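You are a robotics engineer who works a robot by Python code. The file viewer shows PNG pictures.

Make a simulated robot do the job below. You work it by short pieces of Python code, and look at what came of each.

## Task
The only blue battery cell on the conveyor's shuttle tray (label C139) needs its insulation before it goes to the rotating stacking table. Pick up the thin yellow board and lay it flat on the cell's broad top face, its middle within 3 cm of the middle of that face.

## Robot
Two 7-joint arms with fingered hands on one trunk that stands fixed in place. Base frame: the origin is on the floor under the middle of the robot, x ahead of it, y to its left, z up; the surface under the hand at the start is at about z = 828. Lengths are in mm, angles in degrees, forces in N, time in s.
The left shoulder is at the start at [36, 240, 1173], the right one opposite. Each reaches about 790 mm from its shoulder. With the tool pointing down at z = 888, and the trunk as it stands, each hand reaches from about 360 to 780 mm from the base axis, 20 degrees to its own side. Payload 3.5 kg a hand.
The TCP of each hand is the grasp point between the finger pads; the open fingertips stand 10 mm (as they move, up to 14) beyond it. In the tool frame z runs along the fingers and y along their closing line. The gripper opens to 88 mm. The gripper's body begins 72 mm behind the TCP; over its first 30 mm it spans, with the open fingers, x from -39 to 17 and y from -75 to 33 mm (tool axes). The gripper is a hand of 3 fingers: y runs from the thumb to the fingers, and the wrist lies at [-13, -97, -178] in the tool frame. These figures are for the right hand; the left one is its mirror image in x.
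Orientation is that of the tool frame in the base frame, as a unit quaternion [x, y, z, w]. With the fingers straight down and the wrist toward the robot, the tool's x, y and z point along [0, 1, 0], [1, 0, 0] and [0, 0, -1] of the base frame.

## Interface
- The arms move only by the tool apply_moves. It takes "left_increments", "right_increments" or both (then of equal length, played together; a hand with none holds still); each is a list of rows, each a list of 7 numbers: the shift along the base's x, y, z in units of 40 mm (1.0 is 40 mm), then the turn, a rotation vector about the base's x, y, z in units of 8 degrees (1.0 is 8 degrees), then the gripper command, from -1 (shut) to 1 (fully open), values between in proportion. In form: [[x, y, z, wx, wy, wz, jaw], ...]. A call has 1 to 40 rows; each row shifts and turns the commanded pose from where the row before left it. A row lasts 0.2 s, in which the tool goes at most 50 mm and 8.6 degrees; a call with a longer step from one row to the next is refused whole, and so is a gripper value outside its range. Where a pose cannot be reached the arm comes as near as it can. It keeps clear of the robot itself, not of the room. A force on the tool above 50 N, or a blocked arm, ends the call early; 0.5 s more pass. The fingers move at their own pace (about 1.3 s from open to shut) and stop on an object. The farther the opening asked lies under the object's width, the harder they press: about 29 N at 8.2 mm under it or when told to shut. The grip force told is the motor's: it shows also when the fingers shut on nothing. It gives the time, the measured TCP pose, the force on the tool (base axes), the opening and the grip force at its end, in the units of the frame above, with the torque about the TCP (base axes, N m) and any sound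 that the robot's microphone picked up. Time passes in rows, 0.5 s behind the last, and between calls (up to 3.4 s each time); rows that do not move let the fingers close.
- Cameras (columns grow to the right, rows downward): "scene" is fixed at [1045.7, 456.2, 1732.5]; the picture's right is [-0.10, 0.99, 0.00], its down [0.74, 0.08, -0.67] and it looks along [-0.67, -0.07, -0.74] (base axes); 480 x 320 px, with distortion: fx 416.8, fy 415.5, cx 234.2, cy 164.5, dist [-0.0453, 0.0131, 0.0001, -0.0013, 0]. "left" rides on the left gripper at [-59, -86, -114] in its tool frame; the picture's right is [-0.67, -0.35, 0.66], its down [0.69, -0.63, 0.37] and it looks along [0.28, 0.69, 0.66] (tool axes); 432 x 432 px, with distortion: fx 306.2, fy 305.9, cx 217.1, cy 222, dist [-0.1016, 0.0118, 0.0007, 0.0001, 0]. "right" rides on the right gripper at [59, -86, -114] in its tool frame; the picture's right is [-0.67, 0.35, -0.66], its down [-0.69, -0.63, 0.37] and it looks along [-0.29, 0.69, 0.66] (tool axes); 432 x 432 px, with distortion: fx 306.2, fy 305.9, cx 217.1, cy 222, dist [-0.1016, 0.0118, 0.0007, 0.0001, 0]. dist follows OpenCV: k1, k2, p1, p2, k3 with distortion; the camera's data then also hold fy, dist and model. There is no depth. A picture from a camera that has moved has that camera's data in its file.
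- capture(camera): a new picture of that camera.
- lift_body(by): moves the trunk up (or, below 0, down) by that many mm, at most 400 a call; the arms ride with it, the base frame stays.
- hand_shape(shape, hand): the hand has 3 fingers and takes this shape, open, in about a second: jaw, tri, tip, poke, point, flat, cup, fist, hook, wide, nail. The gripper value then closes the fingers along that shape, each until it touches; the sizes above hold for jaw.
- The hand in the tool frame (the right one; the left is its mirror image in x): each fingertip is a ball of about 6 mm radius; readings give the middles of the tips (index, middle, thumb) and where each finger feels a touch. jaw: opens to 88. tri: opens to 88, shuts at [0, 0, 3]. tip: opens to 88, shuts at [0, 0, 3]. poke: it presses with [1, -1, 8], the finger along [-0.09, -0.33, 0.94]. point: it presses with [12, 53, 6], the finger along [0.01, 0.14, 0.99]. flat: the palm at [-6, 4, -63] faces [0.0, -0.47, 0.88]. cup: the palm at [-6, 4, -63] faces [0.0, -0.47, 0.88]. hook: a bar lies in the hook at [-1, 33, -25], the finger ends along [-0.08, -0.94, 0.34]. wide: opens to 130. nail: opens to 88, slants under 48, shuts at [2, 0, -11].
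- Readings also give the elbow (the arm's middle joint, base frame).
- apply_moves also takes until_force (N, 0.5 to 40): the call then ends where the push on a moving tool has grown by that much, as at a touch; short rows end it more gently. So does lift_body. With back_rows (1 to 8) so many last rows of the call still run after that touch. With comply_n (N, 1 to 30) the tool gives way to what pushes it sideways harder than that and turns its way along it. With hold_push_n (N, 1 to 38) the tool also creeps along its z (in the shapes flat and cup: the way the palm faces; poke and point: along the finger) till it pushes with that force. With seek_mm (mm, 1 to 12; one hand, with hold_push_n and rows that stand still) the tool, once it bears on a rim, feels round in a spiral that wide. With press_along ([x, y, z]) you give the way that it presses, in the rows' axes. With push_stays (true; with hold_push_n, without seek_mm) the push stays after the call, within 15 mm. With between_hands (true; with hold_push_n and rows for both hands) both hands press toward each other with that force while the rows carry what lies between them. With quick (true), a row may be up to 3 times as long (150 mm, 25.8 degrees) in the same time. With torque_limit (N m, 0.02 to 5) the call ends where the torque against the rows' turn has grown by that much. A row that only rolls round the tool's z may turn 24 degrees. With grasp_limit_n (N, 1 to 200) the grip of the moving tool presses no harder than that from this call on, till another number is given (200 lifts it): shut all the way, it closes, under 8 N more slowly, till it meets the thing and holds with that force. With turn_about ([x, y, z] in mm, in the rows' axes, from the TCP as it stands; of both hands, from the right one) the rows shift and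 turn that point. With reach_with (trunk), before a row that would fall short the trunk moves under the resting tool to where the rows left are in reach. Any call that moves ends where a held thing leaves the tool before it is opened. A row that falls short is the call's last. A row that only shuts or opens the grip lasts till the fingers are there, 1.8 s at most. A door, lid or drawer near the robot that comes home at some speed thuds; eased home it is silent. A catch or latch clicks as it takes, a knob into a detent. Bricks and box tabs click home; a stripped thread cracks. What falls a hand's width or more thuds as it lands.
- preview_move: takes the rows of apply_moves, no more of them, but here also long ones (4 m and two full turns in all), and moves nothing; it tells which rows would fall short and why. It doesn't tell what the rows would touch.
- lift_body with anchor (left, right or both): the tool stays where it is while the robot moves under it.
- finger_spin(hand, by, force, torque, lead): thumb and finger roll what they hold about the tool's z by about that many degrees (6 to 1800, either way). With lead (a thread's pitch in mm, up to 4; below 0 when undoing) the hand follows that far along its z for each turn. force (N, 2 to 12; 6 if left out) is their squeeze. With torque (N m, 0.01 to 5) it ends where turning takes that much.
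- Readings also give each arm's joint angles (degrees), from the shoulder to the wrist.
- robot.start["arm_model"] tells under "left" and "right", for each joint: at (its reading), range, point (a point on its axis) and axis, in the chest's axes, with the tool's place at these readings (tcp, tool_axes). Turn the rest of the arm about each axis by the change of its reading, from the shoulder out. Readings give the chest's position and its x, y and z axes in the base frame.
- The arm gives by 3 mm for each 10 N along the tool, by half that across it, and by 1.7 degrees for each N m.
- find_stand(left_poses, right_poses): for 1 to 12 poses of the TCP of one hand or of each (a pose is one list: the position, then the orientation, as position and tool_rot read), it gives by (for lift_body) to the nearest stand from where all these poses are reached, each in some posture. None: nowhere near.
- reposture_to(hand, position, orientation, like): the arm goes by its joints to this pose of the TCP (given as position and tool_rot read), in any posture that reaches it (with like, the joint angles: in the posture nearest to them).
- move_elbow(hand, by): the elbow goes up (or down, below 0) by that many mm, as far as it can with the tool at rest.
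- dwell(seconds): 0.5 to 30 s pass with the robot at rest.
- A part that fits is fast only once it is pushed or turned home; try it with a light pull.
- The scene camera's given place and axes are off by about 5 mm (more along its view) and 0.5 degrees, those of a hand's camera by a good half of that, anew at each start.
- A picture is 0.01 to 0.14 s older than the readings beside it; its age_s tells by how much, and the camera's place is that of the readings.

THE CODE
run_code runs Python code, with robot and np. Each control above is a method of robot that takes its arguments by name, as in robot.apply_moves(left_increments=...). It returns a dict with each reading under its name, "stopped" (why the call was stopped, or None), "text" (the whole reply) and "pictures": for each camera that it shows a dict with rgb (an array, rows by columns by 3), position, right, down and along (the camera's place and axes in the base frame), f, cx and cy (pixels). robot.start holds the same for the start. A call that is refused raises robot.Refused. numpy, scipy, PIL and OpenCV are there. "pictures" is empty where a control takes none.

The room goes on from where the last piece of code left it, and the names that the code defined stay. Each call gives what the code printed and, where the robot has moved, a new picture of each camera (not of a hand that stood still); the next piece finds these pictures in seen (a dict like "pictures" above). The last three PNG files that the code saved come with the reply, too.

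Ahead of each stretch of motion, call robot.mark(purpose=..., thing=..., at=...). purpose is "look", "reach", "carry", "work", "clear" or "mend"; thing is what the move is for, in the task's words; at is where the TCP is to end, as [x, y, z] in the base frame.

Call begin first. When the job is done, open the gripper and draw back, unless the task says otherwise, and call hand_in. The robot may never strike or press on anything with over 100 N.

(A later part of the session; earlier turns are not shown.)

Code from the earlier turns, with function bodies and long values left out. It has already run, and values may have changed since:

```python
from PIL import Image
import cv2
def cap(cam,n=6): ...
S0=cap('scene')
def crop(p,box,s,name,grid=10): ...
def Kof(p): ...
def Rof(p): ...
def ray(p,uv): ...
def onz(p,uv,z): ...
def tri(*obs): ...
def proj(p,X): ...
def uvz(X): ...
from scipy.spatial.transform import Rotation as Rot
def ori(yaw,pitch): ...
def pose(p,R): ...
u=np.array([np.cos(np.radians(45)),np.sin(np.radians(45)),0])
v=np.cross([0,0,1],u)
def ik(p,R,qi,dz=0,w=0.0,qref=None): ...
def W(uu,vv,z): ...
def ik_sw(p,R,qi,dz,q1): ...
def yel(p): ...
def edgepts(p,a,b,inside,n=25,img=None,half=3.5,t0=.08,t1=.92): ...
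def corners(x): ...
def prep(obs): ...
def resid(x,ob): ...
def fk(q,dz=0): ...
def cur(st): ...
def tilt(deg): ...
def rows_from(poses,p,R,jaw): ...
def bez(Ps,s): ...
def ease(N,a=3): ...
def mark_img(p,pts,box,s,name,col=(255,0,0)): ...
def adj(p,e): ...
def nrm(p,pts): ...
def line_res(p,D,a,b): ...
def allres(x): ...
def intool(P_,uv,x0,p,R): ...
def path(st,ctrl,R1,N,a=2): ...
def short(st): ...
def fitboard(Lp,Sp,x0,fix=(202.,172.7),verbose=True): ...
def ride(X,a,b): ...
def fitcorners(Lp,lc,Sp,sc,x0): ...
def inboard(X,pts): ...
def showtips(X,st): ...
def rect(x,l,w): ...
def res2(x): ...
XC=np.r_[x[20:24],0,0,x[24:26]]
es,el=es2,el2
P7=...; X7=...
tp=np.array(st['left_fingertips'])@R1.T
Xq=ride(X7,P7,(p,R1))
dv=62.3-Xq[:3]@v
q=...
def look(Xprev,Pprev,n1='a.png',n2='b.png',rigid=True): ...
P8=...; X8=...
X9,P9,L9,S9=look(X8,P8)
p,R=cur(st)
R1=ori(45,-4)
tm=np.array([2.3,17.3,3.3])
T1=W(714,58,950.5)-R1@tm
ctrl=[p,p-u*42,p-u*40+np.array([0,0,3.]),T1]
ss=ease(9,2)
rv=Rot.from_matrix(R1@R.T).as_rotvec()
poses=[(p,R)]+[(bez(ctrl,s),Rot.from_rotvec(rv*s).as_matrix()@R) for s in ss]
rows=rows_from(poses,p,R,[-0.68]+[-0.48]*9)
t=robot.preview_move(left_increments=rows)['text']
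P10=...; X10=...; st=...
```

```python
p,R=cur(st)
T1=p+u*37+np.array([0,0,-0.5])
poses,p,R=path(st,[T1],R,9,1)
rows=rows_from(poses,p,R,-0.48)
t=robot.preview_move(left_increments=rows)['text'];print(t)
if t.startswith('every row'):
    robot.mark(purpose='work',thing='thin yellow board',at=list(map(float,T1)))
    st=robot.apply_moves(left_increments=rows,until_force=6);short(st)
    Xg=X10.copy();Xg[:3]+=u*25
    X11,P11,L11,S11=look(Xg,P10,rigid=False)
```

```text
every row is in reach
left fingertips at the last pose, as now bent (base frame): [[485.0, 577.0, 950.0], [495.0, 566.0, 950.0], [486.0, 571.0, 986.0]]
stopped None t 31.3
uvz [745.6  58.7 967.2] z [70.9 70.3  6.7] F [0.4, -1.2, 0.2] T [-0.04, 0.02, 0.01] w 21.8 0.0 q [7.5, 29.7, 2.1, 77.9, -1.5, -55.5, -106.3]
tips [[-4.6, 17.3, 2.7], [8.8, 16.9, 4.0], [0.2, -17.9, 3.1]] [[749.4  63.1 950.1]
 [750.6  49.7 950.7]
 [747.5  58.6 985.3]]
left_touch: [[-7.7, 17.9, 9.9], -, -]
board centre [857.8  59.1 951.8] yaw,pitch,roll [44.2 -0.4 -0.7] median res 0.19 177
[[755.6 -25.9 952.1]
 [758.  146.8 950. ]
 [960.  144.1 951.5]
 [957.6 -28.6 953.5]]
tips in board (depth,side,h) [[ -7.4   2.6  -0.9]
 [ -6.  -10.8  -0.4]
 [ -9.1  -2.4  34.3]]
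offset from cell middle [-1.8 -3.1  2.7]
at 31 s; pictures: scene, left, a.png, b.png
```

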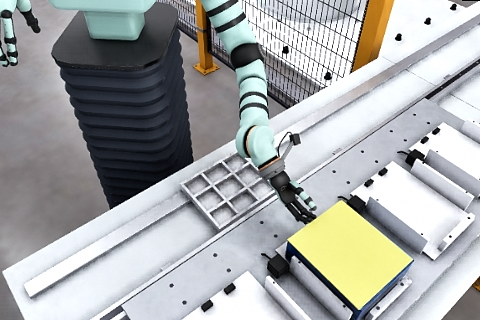

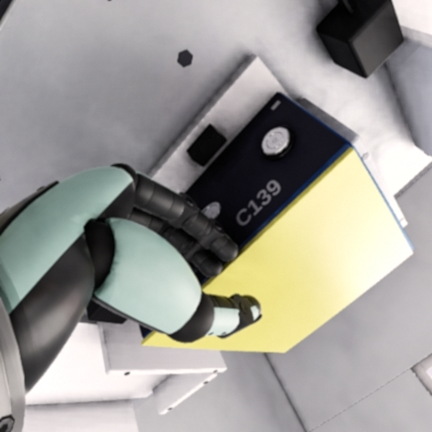

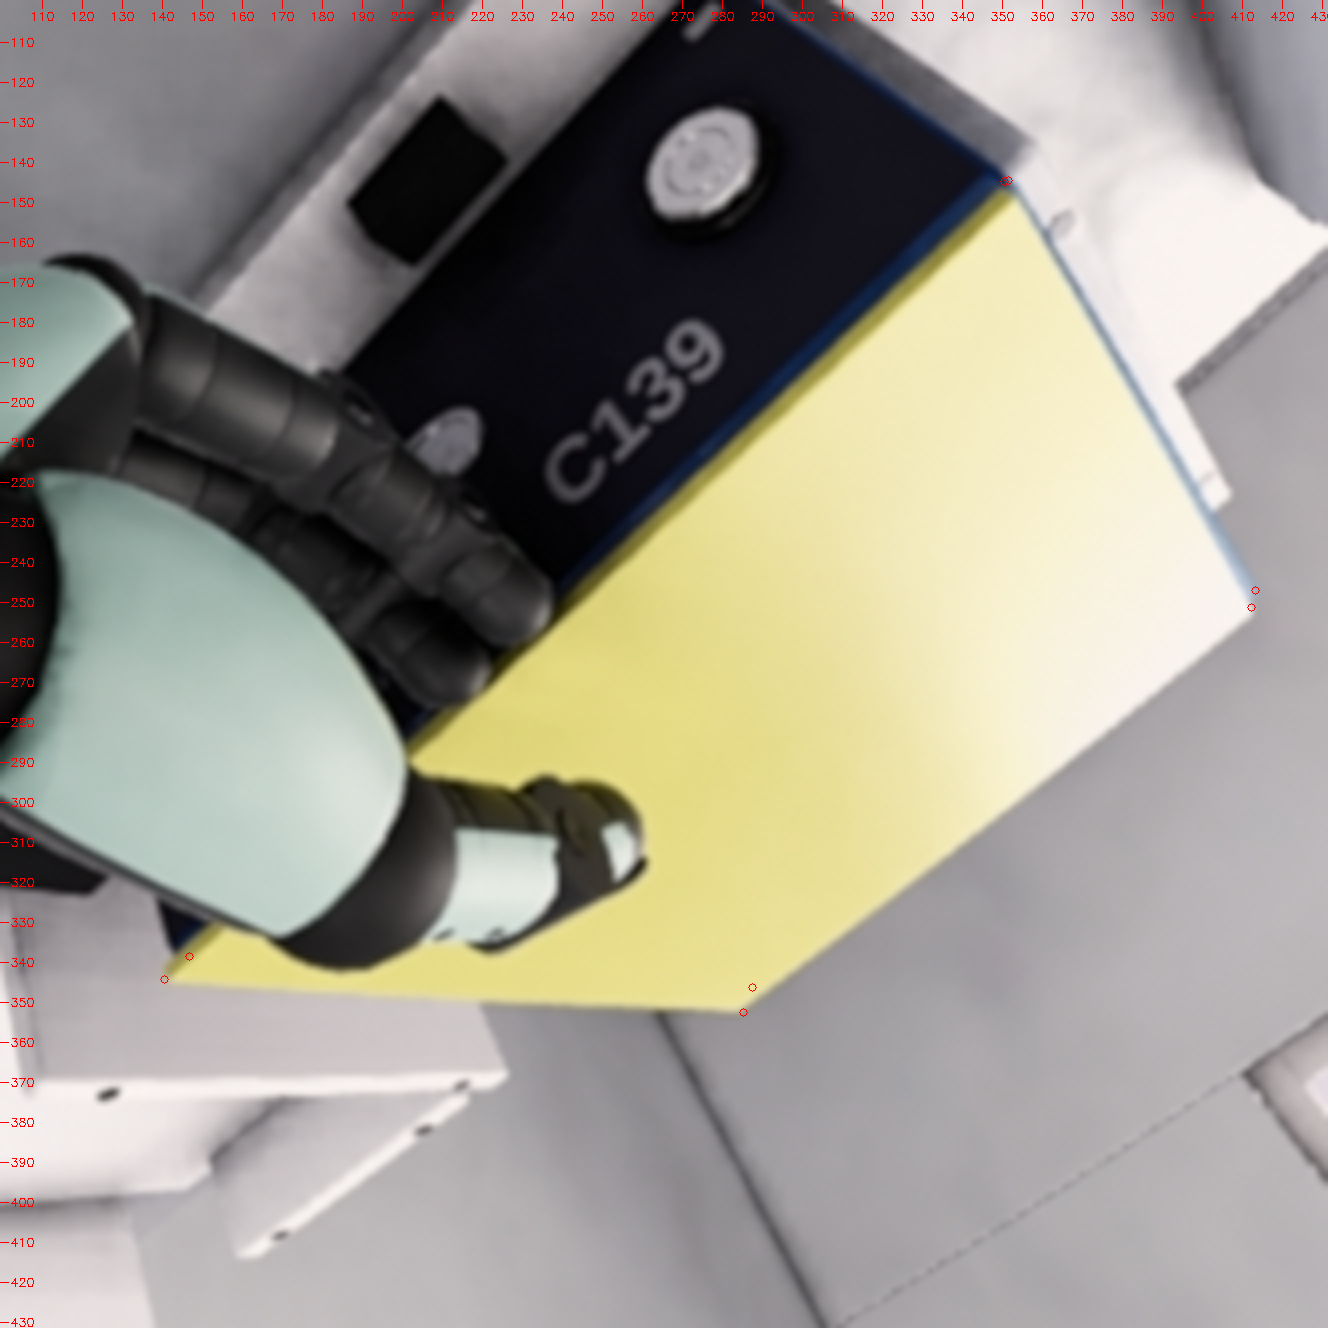

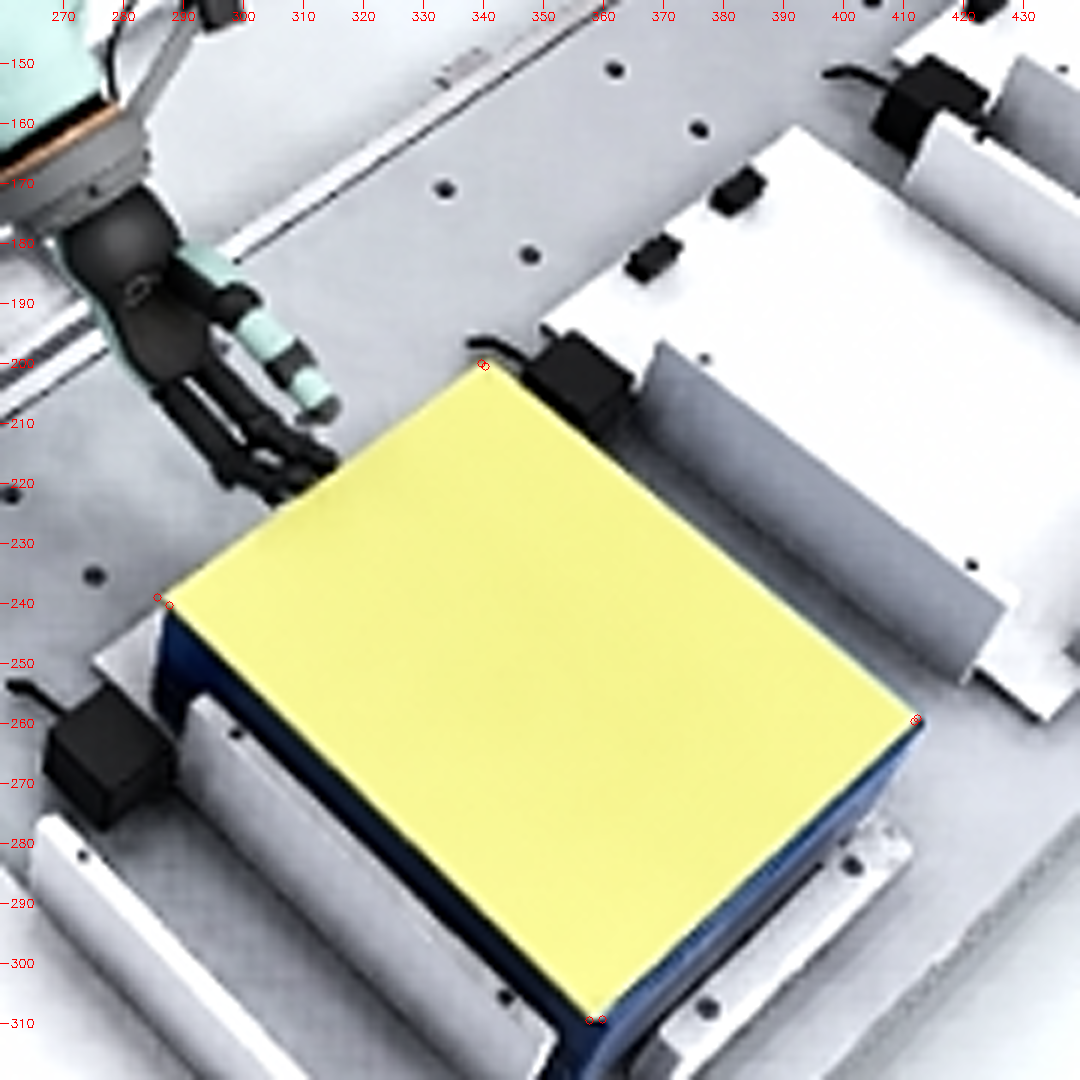

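```python
p,R=cur(st)
T1=p-u*130+v*15+np.array([0,0,95.])
poses,p,R=path(st,[p-u*70,T1],R,9,2)
rows=rows_from(poses,p,R,[-.48,-.48,-.48,-.2,.15,.5,.85,1,1])
t=robot.preview_move(left_increments=rows)['text'];print(t)
if t.startswith('every row'):
    robot.mark(purpose='clear',thing='thin yellow board',at=list(map(float,T1)))
    st=robot.apply_moves(left_increments=rows);short(st)
    X12,P12,L12,S12=look(X11,P11,rigid=False)
    Image.fromarray(cv2.resize(np.vstack([S0['rgb'],S12['rgb']]),None,fx=2,fy=2,interpolation=cv2.INTER_CUBIC)).save('c.png')
```

```text
every row is in reach
left fingertips at the last pose, as now bent (base frame): [[382.0, 495.0, 1046.0], [393.0, 486.0, 1046.0], [384.0, 490.0, 1081.0]]
stopped None t 33.6
uvz [ 615.2   74.7 1063.4] z [70.8 70.4  6.3] F [-0.8, -0.6, -0.1] T [-0.02, 0.02, 0.03] w 81.6 0.1 q [-9.7, 21.1, 6.7, 121.4, 7.8, -84.9, -108.6]
tips [[-4.1, 44.4, 4.7], [9.3, 49.2, 3.1], [0.3, -49.6, 0.8]] [[ 622.7   78.4 1019.4]
 [ 621.4   64.9 1014.6]
 [ 612.8   74.8 1113. ]]
board centre [857.8  60.1 951.5] yaw,pitch,roll [44.2 -0.6 -0.1] median res 0.12 192
[[755.7 -24.9 950.8]
 [758.  147.8 950.4]
 [959.9 145.1 952.3]
 [957.7 -27.5 952.7]]
tips in board (depth,side,h) [[-133.7   15.    70.1]
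 [-134.9    1.5   65.3]
 [-142.6   11.1  163.8]]
offset from cell middle [-1.8 -2.1  2.4]
at 35 s; pictures: scene, left, a.png, b.png, c.png
```

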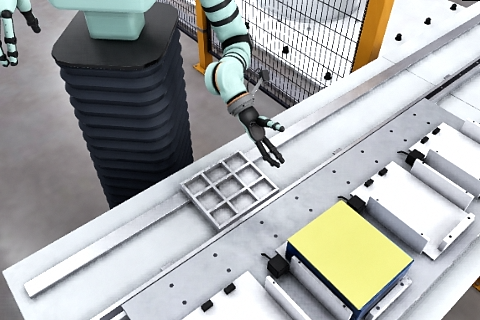

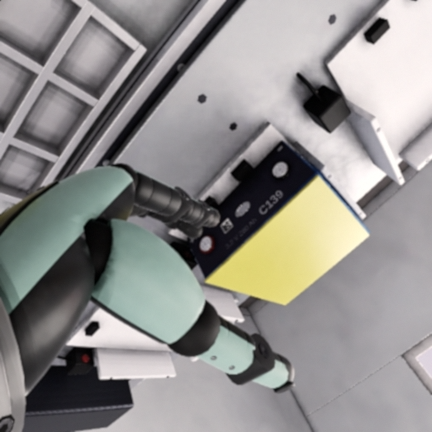

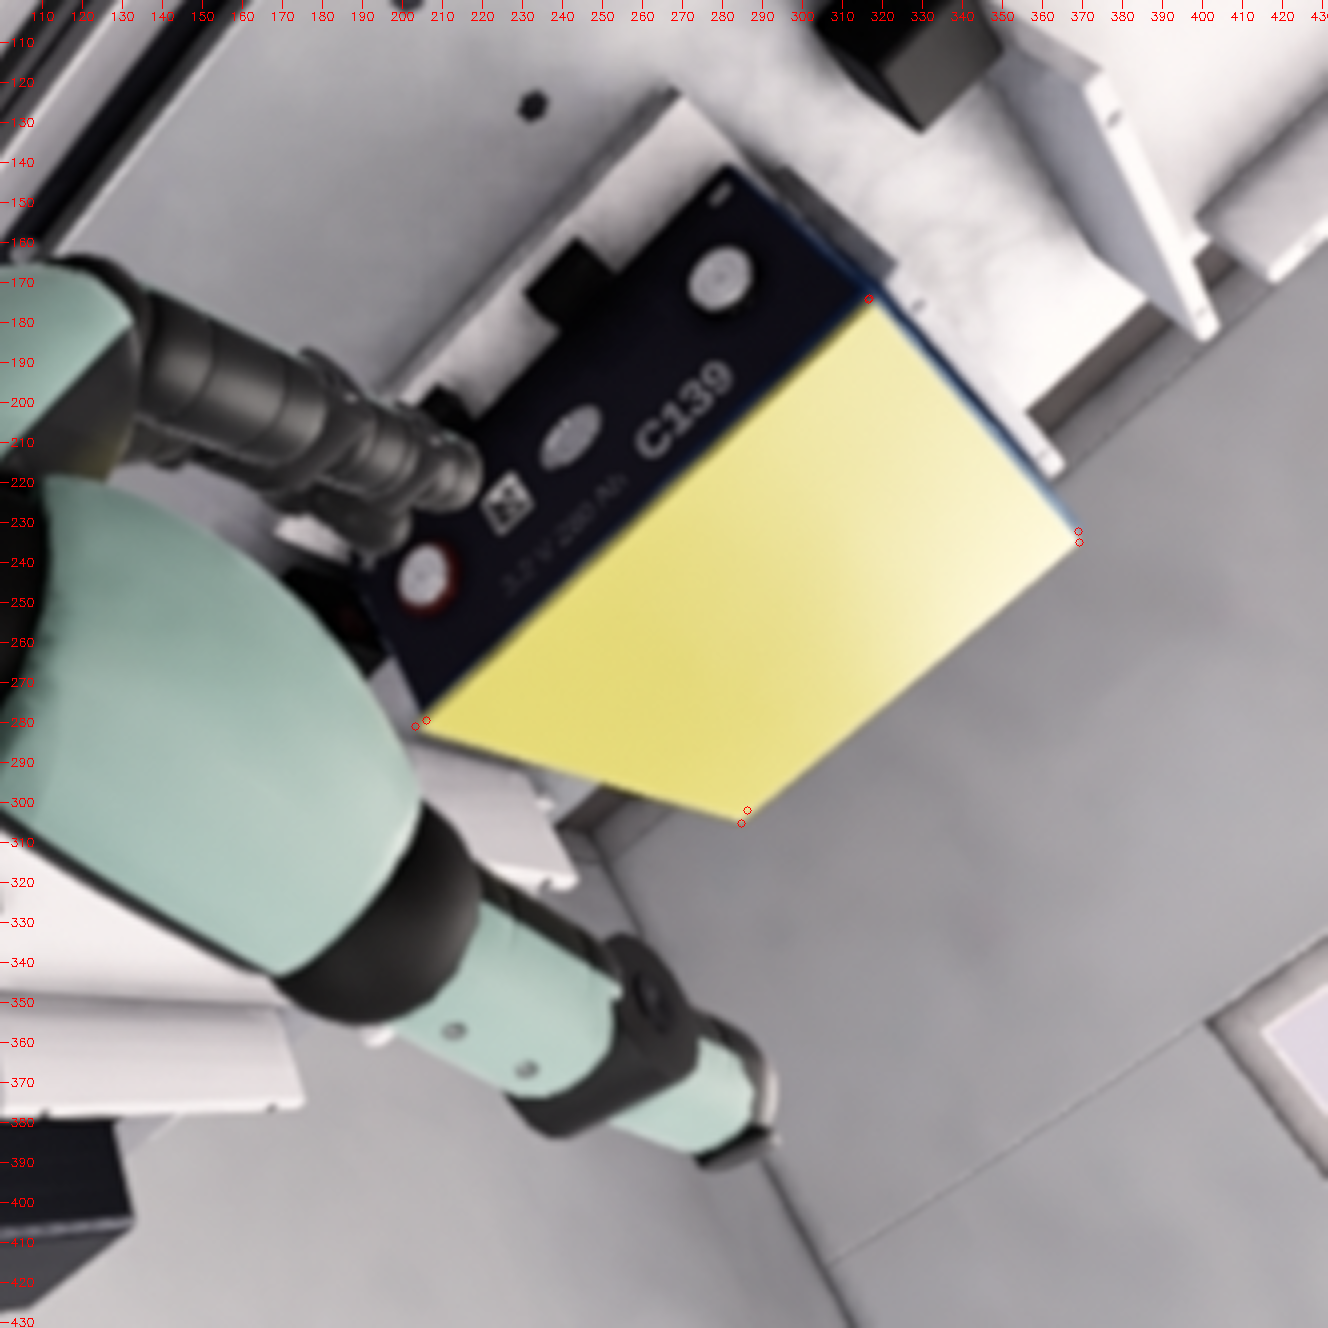

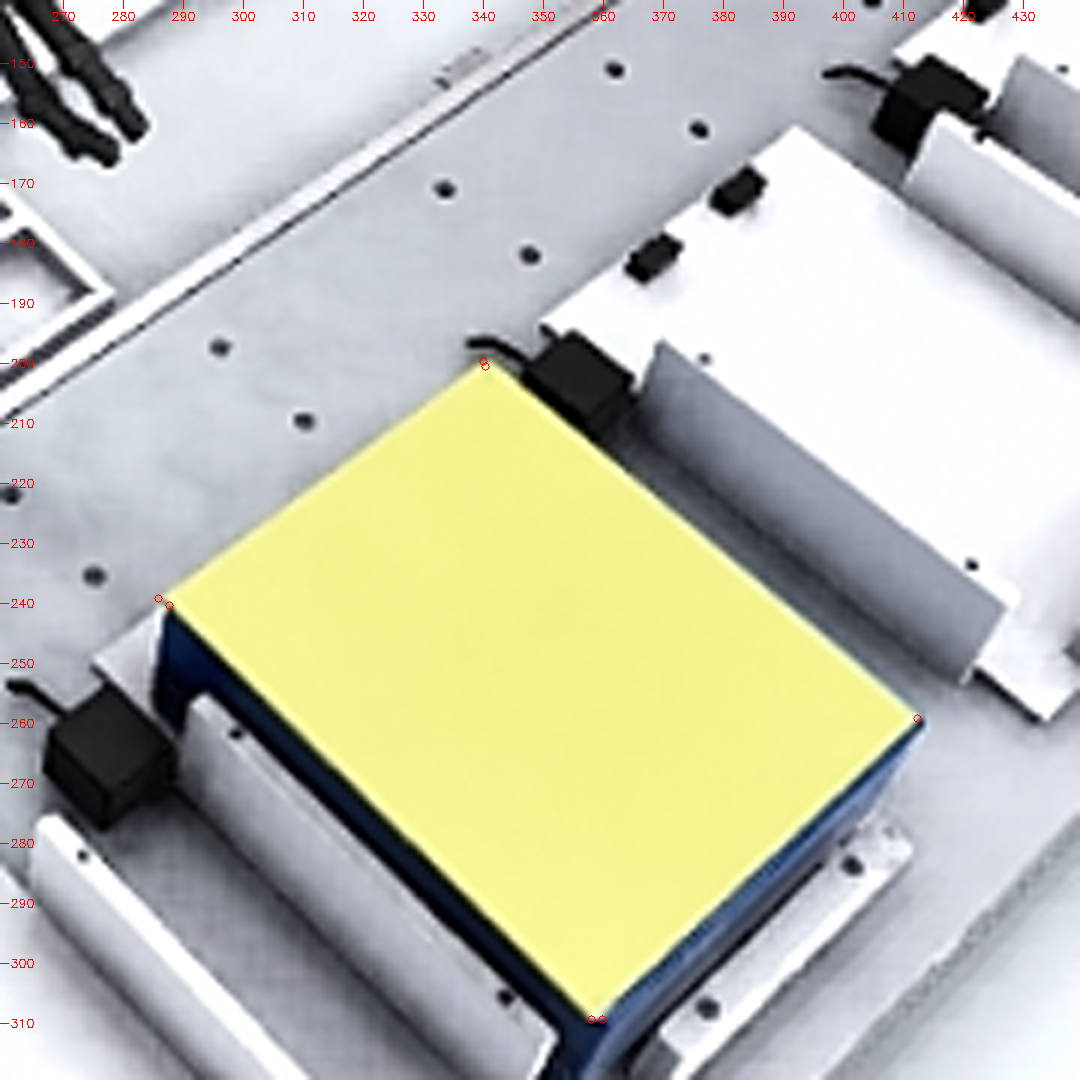

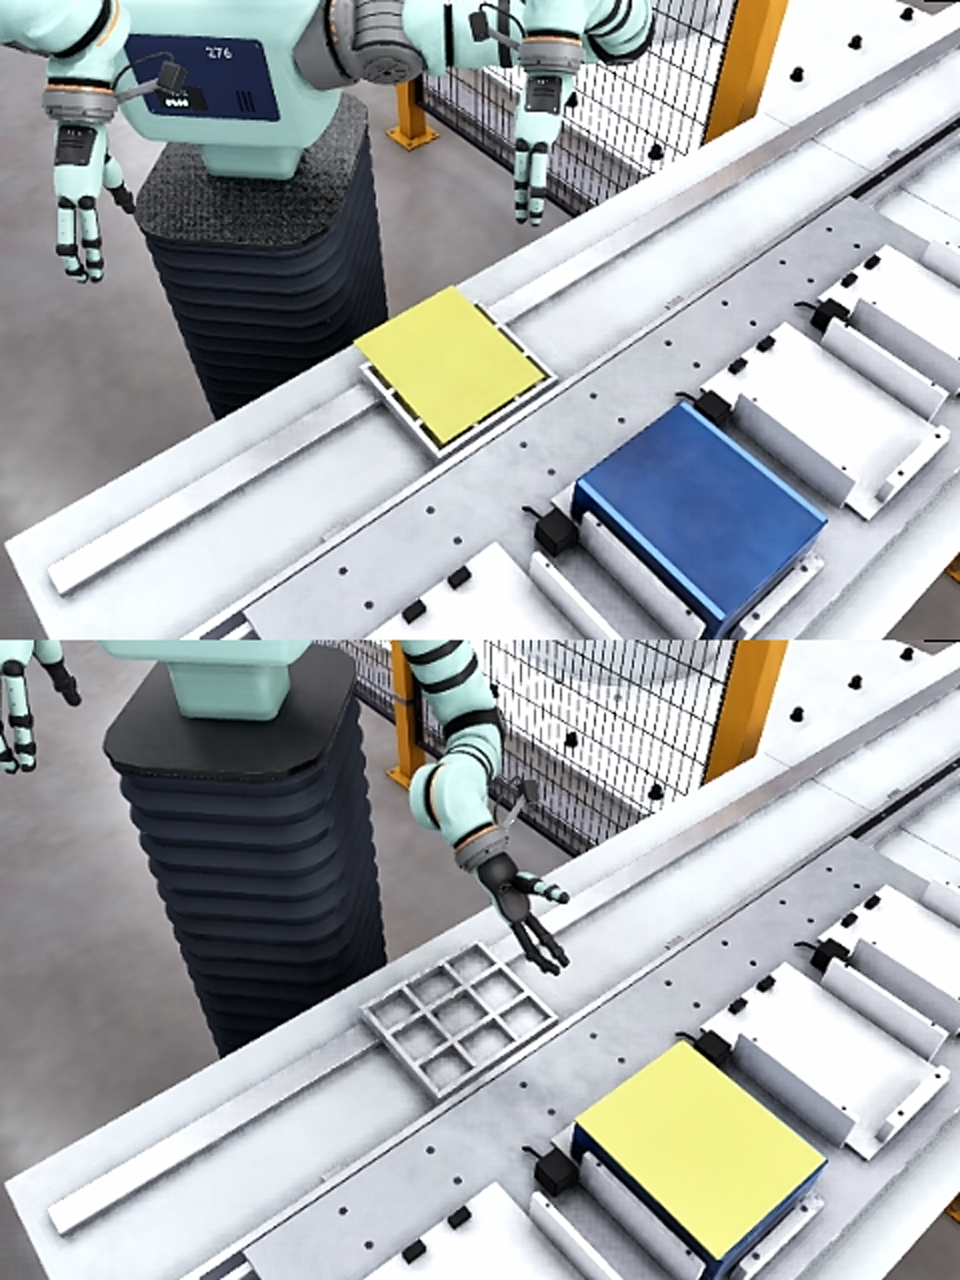

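Request:
hand_in()

```text
Handed in.
```

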